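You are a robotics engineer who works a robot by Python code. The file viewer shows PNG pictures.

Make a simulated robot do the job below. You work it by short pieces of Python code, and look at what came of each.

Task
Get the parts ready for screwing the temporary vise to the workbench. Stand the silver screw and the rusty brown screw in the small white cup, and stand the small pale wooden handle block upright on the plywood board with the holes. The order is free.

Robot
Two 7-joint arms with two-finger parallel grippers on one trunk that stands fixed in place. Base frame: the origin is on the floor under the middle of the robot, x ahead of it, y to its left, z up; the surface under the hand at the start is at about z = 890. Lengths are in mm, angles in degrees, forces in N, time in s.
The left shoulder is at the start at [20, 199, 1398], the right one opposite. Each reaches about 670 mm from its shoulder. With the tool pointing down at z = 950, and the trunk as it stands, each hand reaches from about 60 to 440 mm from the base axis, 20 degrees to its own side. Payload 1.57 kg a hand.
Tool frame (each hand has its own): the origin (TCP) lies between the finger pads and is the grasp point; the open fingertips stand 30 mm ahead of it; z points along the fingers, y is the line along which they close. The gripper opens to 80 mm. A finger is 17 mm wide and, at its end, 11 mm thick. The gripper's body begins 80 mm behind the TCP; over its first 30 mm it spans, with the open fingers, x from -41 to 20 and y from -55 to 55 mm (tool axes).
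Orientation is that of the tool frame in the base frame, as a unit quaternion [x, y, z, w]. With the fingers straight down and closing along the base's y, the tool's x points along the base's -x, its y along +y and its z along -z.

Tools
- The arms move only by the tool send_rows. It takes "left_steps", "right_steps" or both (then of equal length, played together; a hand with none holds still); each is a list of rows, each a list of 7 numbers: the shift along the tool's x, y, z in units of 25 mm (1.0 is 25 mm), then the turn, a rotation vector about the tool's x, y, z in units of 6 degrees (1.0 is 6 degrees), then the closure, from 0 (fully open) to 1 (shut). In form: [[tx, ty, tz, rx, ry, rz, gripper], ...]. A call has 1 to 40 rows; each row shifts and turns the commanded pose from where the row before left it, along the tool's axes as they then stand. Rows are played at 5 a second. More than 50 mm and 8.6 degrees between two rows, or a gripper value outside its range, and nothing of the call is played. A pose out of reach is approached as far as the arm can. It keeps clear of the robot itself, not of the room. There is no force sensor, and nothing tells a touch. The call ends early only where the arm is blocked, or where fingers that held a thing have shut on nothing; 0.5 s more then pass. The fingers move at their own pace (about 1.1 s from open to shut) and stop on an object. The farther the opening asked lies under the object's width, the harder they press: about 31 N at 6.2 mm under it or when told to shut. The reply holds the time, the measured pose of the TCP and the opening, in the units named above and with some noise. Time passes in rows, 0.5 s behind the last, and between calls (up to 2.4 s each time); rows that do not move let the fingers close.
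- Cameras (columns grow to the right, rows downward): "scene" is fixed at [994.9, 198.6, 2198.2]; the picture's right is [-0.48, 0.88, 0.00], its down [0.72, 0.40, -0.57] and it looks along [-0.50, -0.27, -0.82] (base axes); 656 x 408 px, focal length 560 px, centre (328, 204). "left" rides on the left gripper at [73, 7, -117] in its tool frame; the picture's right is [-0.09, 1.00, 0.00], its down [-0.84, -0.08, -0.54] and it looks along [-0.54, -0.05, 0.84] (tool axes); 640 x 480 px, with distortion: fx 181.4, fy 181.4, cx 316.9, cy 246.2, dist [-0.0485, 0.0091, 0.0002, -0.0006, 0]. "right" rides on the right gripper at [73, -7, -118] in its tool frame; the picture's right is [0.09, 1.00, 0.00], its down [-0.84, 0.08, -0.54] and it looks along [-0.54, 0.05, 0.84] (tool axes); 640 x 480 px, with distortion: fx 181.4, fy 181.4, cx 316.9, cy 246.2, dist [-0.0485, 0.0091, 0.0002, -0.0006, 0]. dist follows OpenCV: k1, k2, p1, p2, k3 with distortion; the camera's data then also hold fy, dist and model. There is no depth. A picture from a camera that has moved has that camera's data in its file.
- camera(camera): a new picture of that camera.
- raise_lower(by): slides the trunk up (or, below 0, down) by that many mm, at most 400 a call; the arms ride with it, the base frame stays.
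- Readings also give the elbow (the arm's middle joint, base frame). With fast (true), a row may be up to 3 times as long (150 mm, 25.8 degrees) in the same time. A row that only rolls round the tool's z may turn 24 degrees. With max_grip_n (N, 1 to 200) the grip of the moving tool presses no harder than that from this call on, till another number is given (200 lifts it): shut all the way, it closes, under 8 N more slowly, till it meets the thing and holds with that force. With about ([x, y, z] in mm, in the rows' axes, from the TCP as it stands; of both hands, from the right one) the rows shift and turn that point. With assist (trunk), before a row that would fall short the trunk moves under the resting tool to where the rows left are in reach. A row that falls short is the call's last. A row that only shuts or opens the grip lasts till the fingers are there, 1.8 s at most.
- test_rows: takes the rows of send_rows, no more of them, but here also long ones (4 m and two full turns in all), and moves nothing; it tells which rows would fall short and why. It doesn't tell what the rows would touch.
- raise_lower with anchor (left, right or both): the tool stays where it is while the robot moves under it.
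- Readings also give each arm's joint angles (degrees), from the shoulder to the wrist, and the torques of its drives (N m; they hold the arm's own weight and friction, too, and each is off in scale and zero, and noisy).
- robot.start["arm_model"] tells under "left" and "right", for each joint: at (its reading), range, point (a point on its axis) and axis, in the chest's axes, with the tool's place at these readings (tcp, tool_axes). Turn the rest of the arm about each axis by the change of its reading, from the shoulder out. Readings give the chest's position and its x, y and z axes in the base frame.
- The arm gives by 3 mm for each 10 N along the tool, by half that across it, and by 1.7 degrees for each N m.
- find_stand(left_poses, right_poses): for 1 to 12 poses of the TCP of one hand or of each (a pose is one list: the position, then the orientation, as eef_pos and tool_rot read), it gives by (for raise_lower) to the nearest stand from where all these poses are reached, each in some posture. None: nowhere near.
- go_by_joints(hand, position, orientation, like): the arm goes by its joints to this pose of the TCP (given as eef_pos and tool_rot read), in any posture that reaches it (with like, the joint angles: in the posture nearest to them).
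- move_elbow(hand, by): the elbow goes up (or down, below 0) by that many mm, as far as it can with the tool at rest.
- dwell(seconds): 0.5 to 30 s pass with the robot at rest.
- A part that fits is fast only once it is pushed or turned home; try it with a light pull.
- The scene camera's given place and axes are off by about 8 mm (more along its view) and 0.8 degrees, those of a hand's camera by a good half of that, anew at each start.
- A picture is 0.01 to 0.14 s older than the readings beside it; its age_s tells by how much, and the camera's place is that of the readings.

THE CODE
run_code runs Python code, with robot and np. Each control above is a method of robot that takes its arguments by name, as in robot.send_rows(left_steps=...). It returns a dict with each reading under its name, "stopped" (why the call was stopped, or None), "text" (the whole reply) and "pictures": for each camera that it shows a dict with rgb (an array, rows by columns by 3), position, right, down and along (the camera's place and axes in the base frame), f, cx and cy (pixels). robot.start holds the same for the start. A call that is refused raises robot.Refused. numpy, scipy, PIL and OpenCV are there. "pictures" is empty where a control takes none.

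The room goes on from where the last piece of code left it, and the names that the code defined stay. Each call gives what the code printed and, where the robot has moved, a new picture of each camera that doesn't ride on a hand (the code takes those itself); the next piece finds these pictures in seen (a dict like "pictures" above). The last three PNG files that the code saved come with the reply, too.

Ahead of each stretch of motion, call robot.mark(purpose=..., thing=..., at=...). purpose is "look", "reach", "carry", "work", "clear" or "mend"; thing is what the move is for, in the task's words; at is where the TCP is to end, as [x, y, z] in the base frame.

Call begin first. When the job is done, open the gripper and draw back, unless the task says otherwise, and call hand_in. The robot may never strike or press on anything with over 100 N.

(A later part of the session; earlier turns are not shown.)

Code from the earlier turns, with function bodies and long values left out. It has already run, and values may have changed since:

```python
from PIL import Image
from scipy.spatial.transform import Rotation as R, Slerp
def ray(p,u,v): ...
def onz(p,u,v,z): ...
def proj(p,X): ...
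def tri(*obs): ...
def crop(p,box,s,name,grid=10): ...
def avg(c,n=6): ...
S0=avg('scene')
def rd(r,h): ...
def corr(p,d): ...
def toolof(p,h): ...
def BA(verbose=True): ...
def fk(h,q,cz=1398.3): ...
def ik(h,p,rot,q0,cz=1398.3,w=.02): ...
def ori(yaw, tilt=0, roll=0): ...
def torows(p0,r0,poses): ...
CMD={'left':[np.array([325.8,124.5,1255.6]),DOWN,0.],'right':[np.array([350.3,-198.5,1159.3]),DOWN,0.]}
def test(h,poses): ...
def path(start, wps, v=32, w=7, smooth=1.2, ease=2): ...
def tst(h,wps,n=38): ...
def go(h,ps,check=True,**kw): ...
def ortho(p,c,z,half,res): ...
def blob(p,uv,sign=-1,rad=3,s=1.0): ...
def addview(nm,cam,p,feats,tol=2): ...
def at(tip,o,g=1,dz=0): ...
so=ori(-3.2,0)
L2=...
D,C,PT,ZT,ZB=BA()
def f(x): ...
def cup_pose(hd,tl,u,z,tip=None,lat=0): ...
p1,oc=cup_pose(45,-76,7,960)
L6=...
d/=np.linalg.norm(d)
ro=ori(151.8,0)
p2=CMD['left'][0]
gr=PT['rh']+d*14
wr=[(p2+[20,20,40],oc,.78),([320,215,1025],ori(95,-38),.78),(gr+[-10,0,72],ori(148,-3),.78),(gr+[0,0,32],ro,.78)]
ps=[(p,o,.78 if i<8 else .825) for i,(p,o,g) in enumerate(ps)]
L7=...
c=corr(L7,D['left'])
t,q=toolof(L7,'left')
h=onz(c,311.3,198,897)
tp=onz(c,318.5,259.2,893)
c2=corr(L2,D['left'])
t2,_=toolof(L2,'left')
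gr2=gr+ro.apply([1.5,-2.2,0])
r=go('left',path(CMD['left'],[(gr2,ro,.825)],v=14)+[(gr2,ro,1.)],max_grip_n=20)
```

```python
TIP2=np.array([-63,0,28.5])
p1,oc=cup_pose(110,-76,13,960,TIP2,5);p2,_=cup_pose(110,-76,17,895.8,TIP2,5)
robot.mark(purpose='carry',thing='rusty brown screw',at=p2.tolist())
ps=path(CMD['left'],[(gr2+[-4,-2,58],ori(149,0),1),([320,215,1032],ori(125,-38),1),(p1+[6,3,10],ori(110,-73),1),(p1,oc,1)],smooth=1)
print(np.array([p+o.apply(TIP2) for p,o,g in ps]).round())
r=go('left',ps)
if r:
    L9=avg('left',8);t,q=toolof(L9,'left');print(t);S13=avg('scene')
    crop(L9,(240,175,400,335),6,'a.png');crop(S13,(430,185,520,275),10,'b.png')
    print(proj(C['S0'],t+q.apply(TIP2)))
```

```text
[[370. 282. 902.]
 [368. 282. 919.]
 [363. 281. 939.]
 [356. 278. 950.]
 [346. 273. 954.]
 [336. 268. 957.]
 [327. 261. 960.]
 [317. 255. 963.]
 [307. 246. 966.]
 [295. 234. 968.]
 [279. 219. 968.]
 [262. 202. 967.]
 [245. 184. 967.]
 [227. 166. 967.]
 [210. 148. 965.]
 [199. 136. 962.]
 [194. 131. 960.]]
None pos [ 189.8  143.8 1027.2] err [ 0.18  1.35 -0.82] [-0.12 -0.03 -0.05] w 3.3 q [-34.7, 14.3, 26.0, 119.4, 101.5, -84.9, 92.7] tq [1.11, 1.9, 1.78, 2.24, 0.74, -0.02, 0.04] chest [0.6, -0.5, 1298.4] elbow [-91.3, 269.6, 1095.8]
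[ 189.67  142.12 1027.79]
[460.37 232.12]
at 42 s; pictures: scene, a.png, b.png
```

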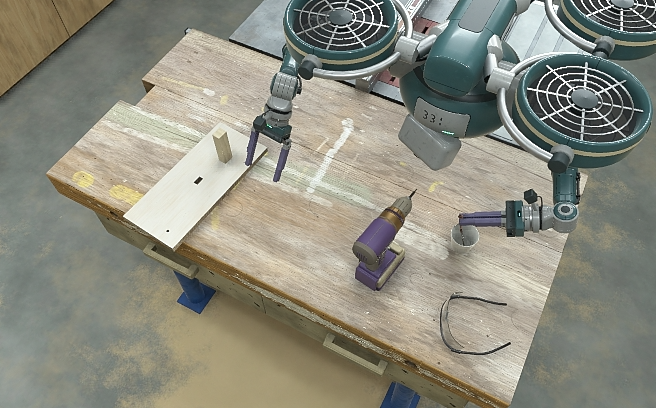

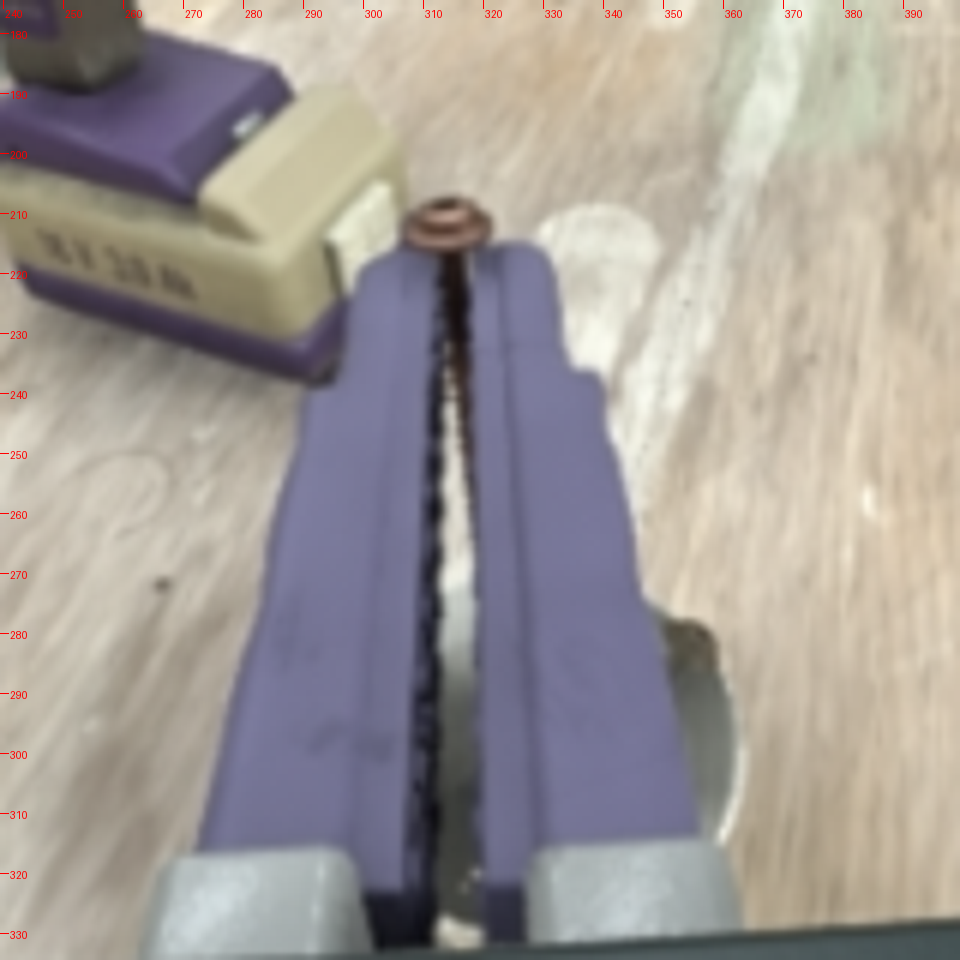

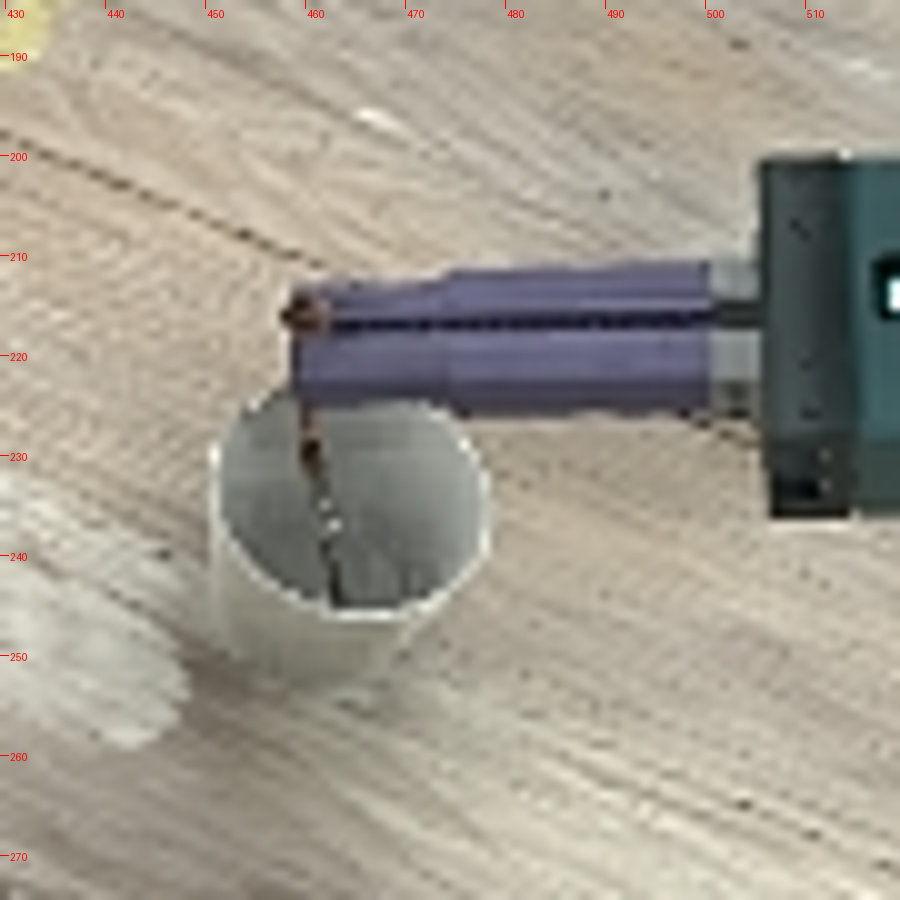

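```python
robot.mark(purpose='carry',thing='rusty brown screw',at=p2.tolist())
ps=[(p1+(p2-p1)*s,oc,1) for s in(.1,.32,.58,.8,.92,.975,1)]
r=go('left',ps)
if r:
    L10=avg('left',8);t,q=toolof(L10,'left');print(t,t+q.apply(TIP2));S14=avg('scene')
    crop(L10,(240,175,400,335),6,'a.png');crop(S14,(430,185,520,275),10,'b.png')
```

```text
None pos [191.1 137.9 963.8] err [ 0.11 -0.79 -0.02] [-0.05 -0.09  0.01] w 3.3 q [-30.6, 12.4, 20.5, 102.8, 98.0, -84.2, 78.6] tq [0.66, 2.4, 1.67, 2.87, 0.6, -0.08, 0.07] chest [0.6, -0.5, 1298.4] elbow [-76.6, 257.5, 1087.7]
[191.82 138.5  965.67] [196.06 126.9  897.64]
at 44 s; pictures: scene, a.png, b.png
```

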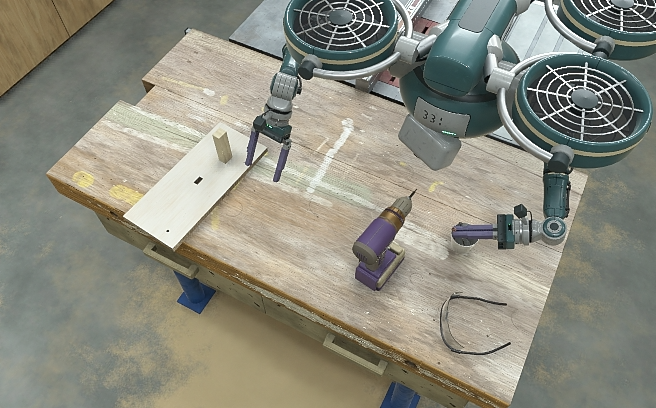

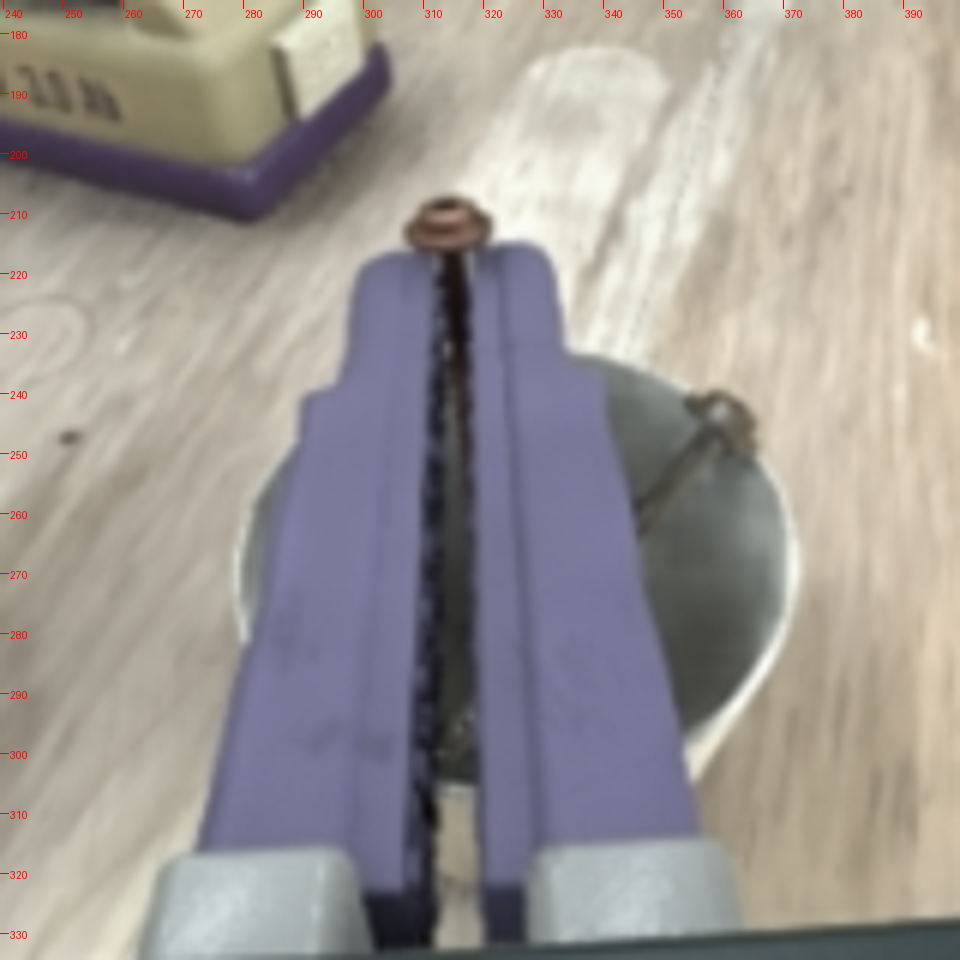

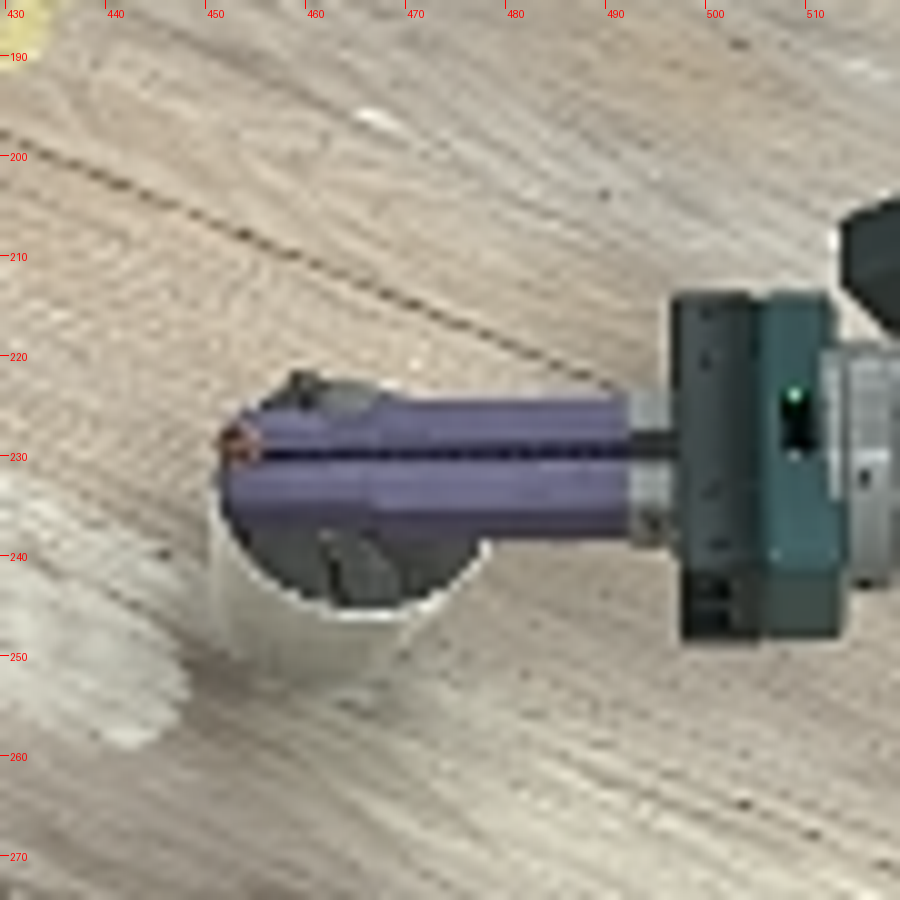

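```python
p3=p2+[0,0,-1.]
robot.mark(purpose='clear',thing='rusty brown screw',at=p3.tolist())
r=go('left',[(p3,oc,1),(p3,oc,.8)])
if r:
    L11=avg('left',8);t,q=toolof(L11,'left');print(t,t+q.apply(TIP2));S15=avg('scene')
    crop(L11,(240,175,400,335),6,'a.png');crop(S15,(430,185,520,275),10,'b.png')
```

```text
None pos [191.  137.7 962.3] err [ 0.01 -0.99 -0.52] [ 0.06 -0.05 -0.11] w 15.4 q [-30.4, 12.3, 20.3, 102.6, 97.8, -84.1, 78.5] tq [0.75, 1.82, 1.72, 2.47, 0.67, -0.15, 0.04] chest [0.6, -0.5, 1298.4] elbow [-75.4, 260.6, 1084.0]
[192.1  135.86 963.28] [196.44 124.22 895.26]
at 45 s; pictures: scene, a.png, b.png
```

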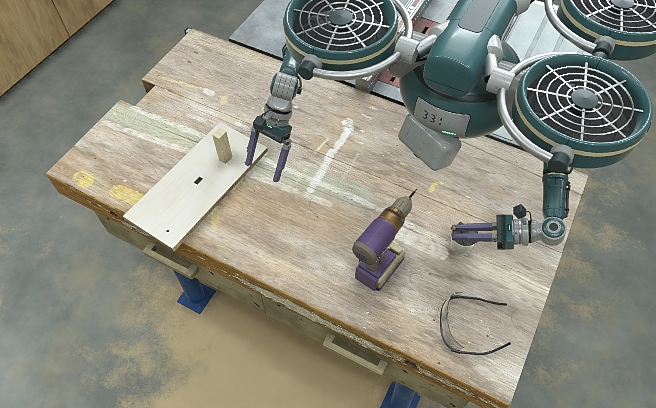

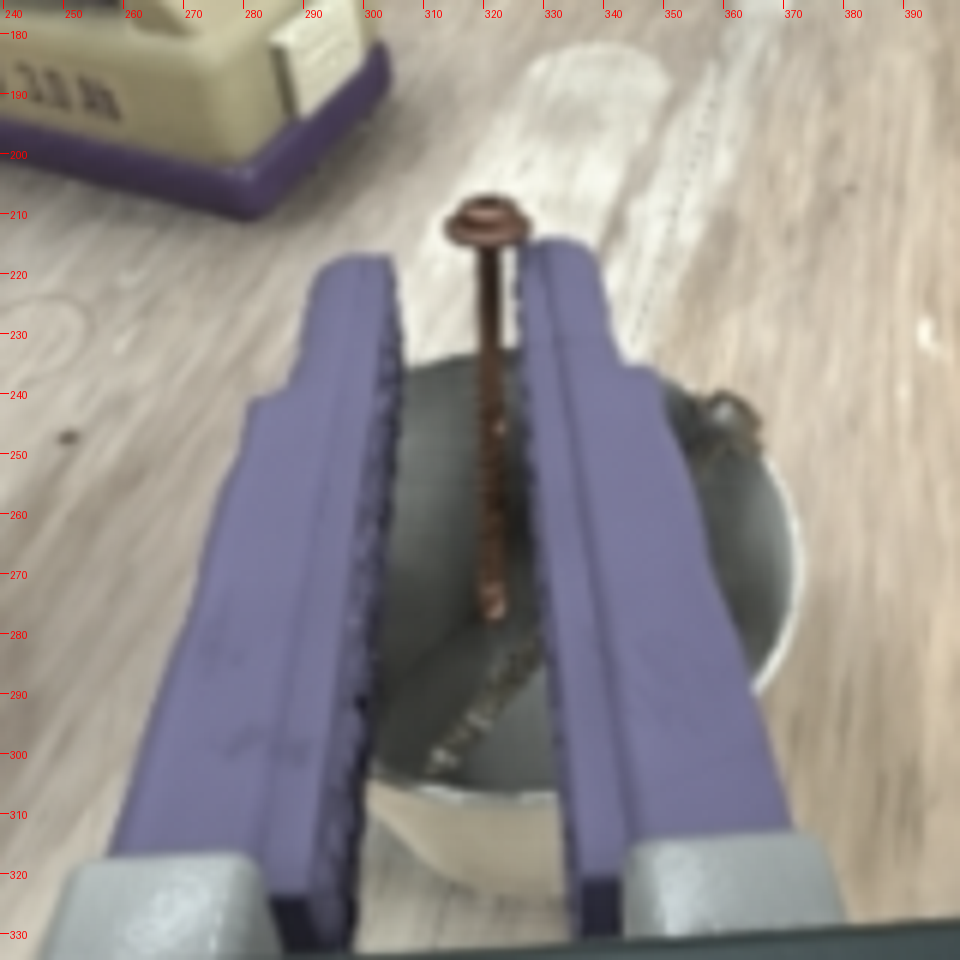

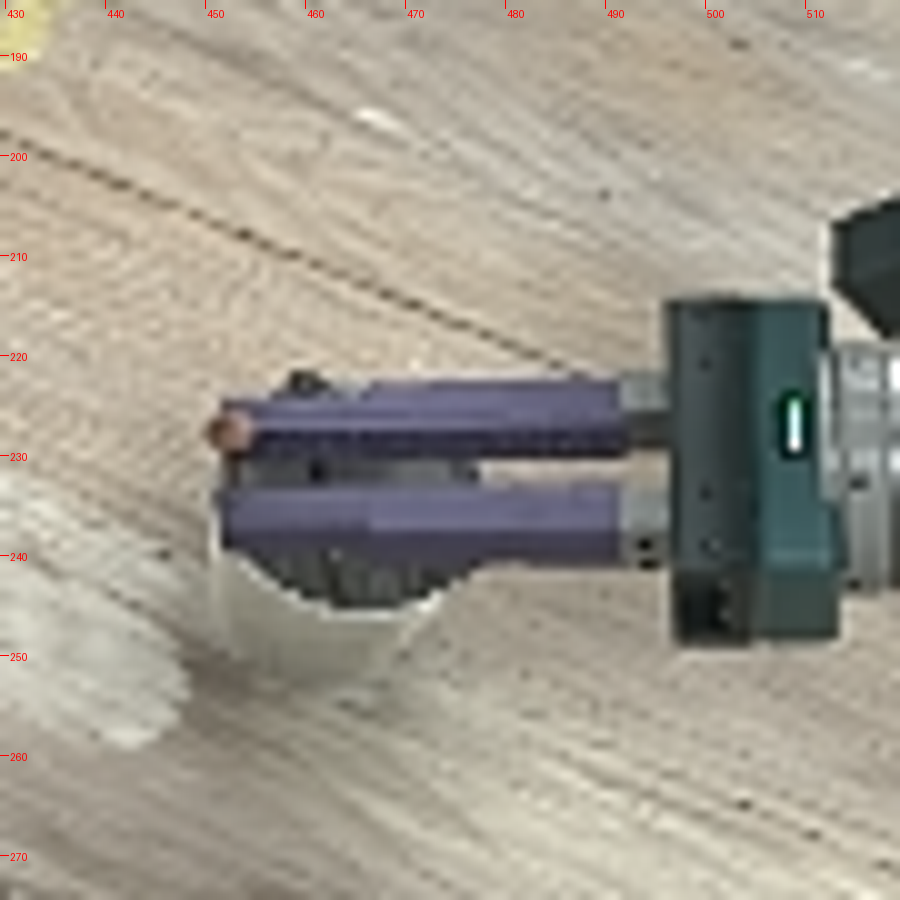

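```python
pa=p3+oc.apply([1,-1.5,-26]);pe=p3+[-5,85,85];oe=ori(105,-60)
robot.mark(purpose='clear',thing='rusty brown screw',at=pe.tolist())
ps=[(p3+oc.apply([0,-1,-8]),oc,.8),(pa,oc,.8)]
sl=Slerp([0,1],R.concatenate([oc,oe]))
ps+=[(pa+(pe-pa)*s,sl(s),g) for s,g in((.22,.8),(.48,.6),(.72,.3),(.9,0),(1,0))]
r=go('left',ps)
if r:
    L12=avg('left',8);t,q=toolof(L12,'left');print(t);S16=avg('scene')
    crop(L12,(255,150,385,280),8,'a.png');crop(S16,(435,205,495,265),14,'b.png');Image.fromarray(S16['rgb']).resize((1640,1020),Image.LANCZOS).save('s.png')
```

```text
None pos [ 184.9  222.7 1048.3] err [-1.09 -0.99  0.48] [ 0.22 -0.02  0.03] w 80.1 q [-34.6, 31.6, 38.6, 120.8, 104.8, -92.8, 102.3] tq [1.67, 3.66, 2.82, 1.46, 0.62, 0.1, -0.04] chest [0.7, -0.5, 1298.1] elbow [-74.7, 338.4, 1122.5]
[ 183.5   222.36 1049.91]
at 47 s; pictures: scene, a.png, b.png, s.png
```

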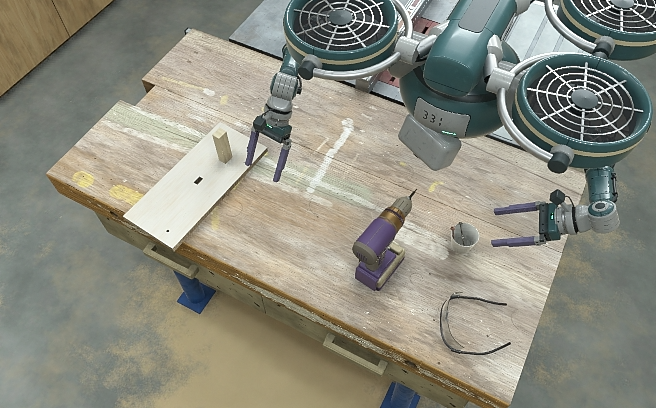

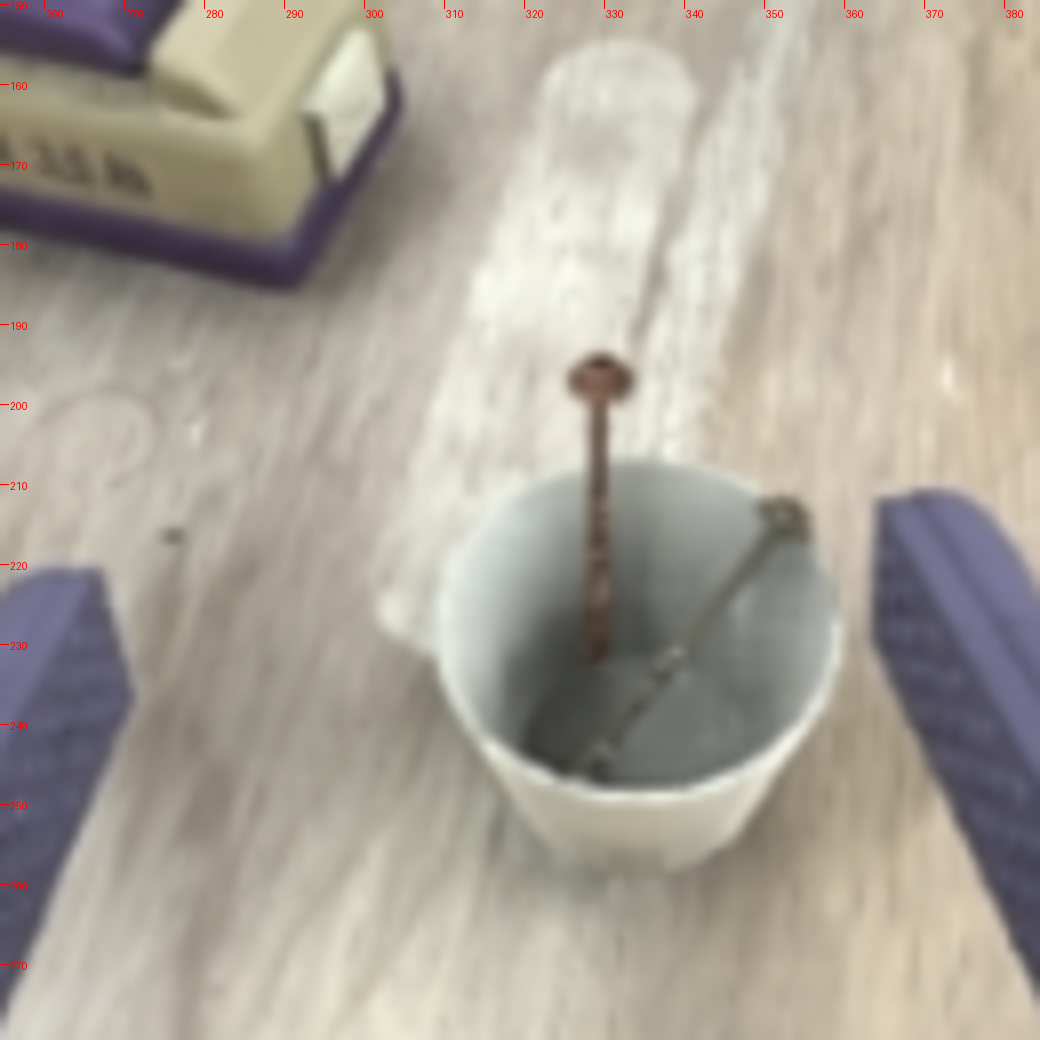

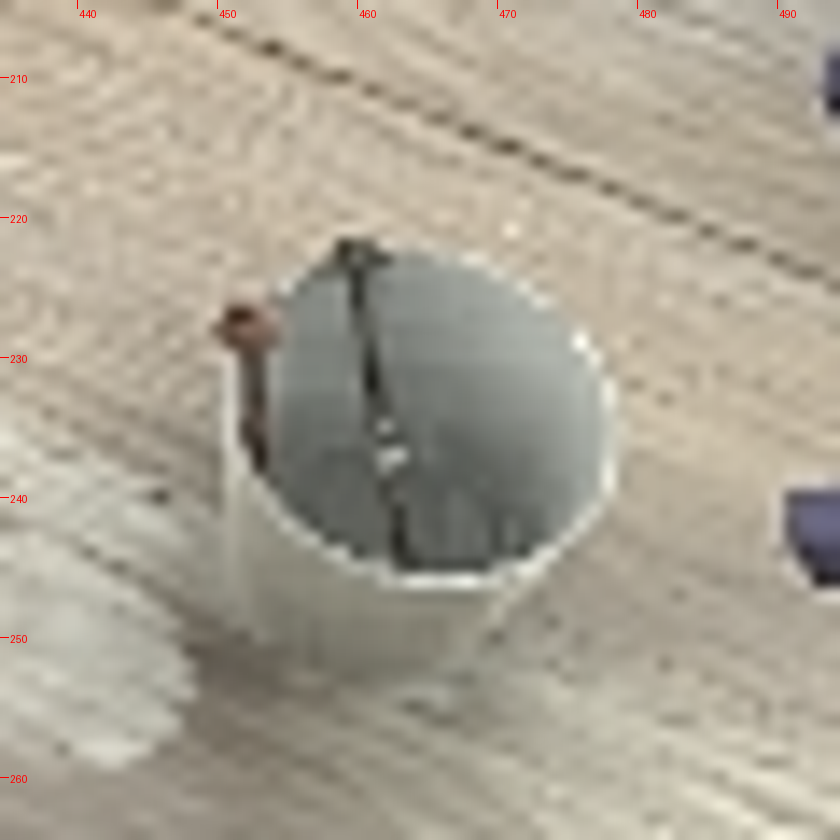

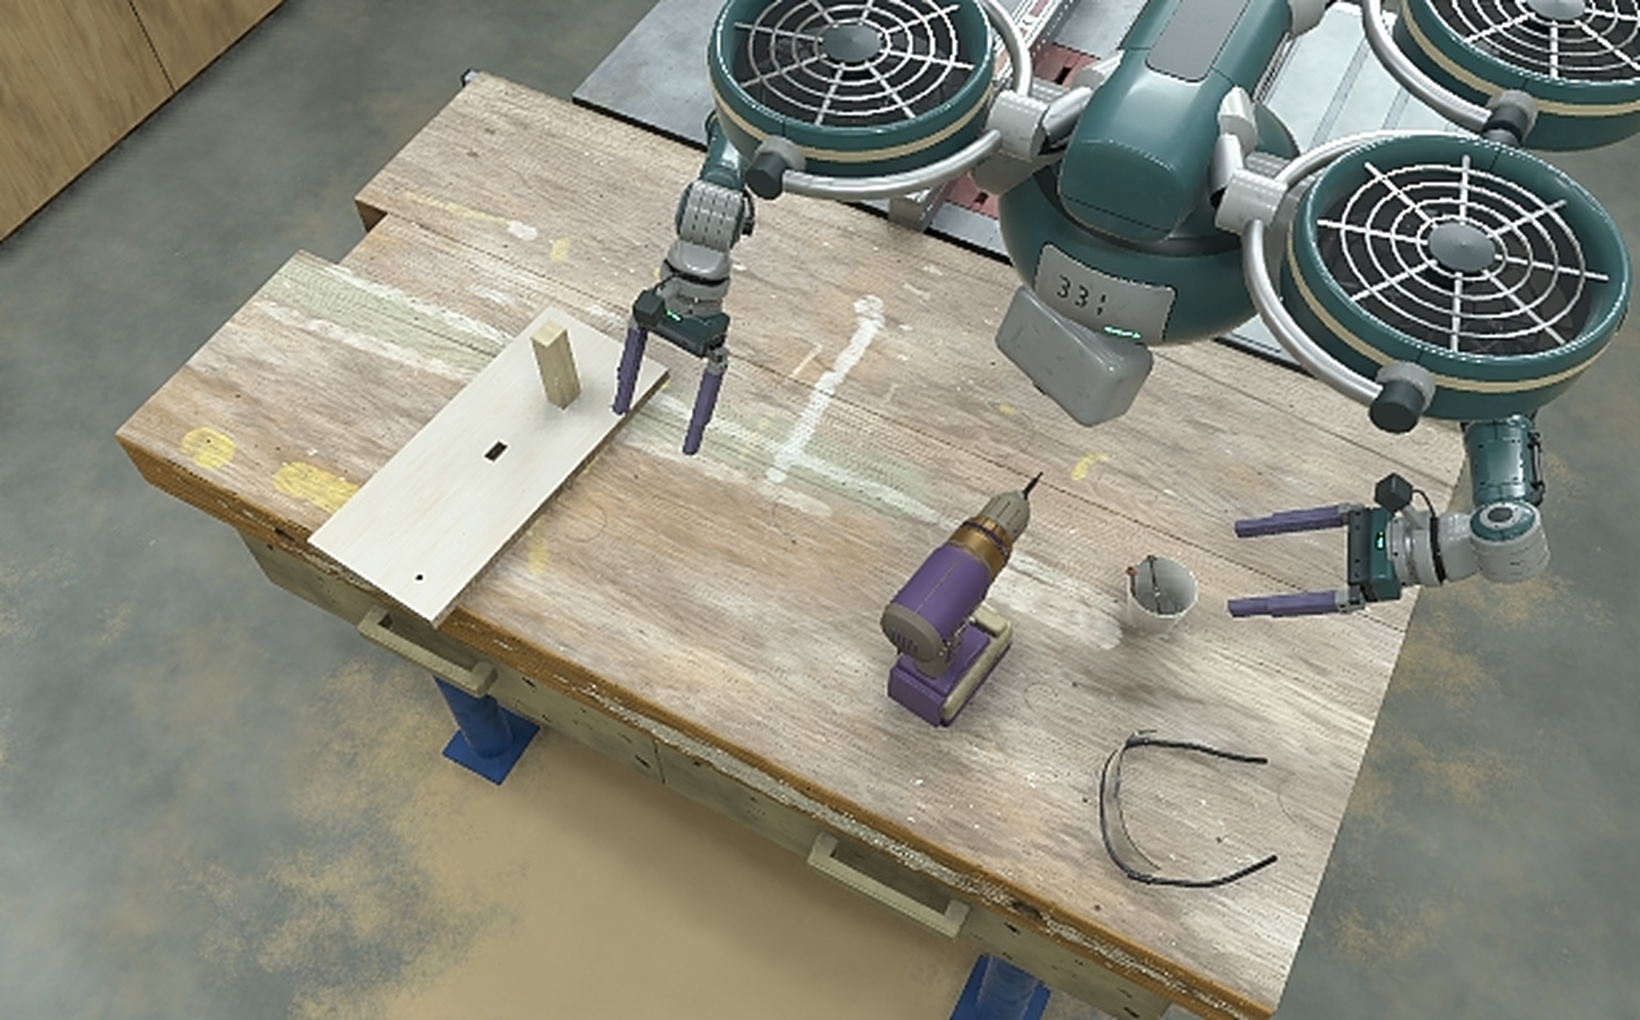

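```python
c12=corr(L12,D['left']);c11=corr(L11,D['left']);c6=corr(L6,D['left']);c7=corr(L7,D['left']);S=C['S0']
Hs=tri((c6,317.3,222.5),(S,459.7,223),(c12,352.3,214.3),(c11,360.3,245),(c7,518.5,339.5));print(Hs)
Hr=tri((S,452,228),(c12,329.5,197),(c11,321,212.5));print(Hr)
Tr=onz(c12,329.2,233,896);d=Hr[0]-Tr;print(Tr,np.linalg.norm(d),np.degrees(np.arccos(d[2]/np.linalg.norm(d))))
N=[]
for c,a,b in[(c6,(317.7,225),(323,290)),(S,(459.7,223),(463.2,244.5)),(c12,(352.3,214.3),(327.5,246)),(c11,(360.3,245),(312,303)),(c7,(518.5,339.5),(493,322.5))]:
    n=np.cross(ray(c,*a)[1],ray(c,*b)[1]);N.append(n/np.linalg.norm(n))
ds=np.linalg.svd(np.array(N))[2][-1];ds*=np.sign(ds[2]);print(ds,np.degrees(np.arccos(ds[2])),np.degrees(np.array(N)@ds),Hs[0]-74*ds)
df=np.abs(S16['rgb'].astype(int)-S0['rgb']).max(2);Image.fromarray(np.clip(df*3,0,255).astype(np.uint8)).resize((1312,816)).save('d.png')
```

```text
(array([161.8, 118.3, 950.3]), [0.2, 0.9, 0.8, 0.3, 0.2])
(array([196.8, 107. , 968. ]), [1.0, 1.0, 0.1])
[195.28 122.   896.  ] 73.56180624795564 11.827593980784275
[-0.48 -0.47  0.74] 41.91953309745415 [-0.2  -1.02 -0.15  0.37  1.09] [197.11 152.91 895.24]
at 47 s; pictures: d.png
```

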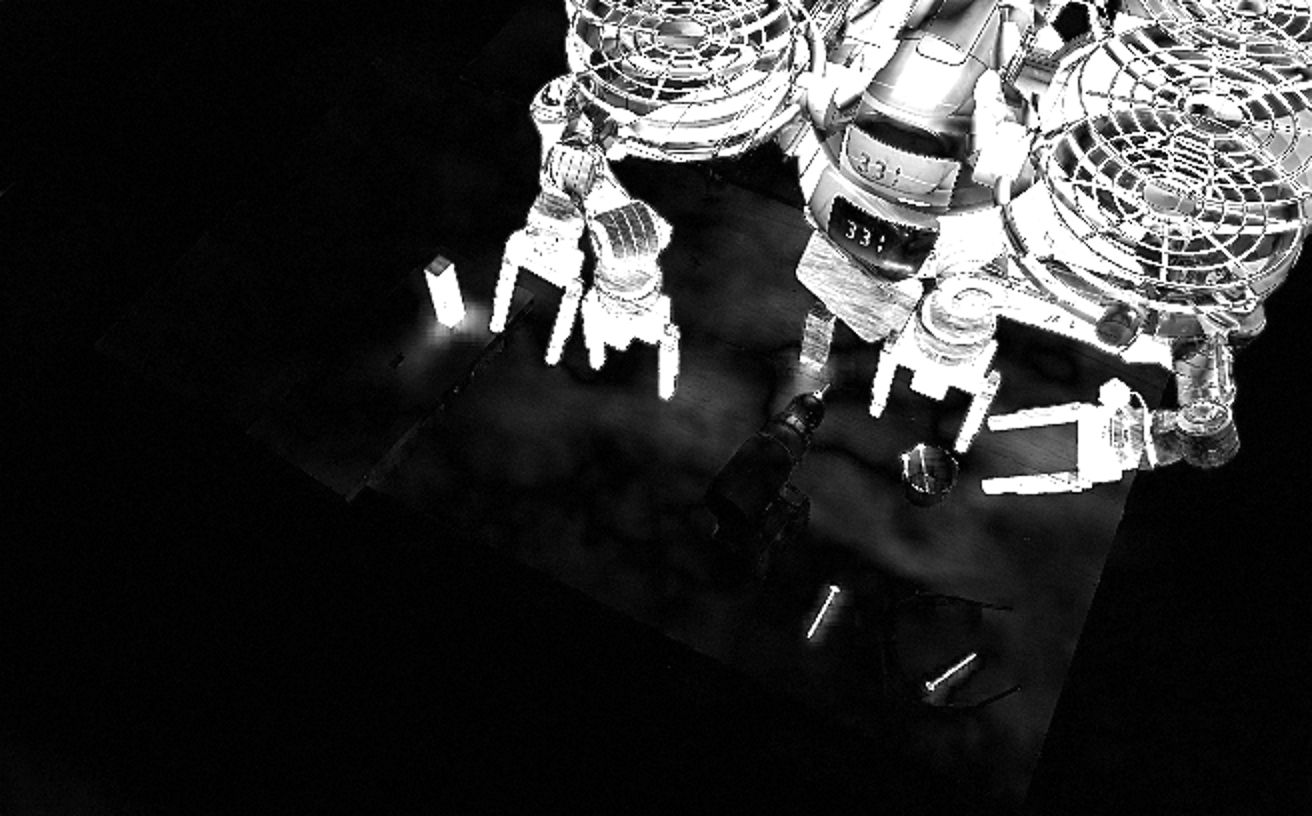

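Request:
hand_in()

```text
Handed in.
```

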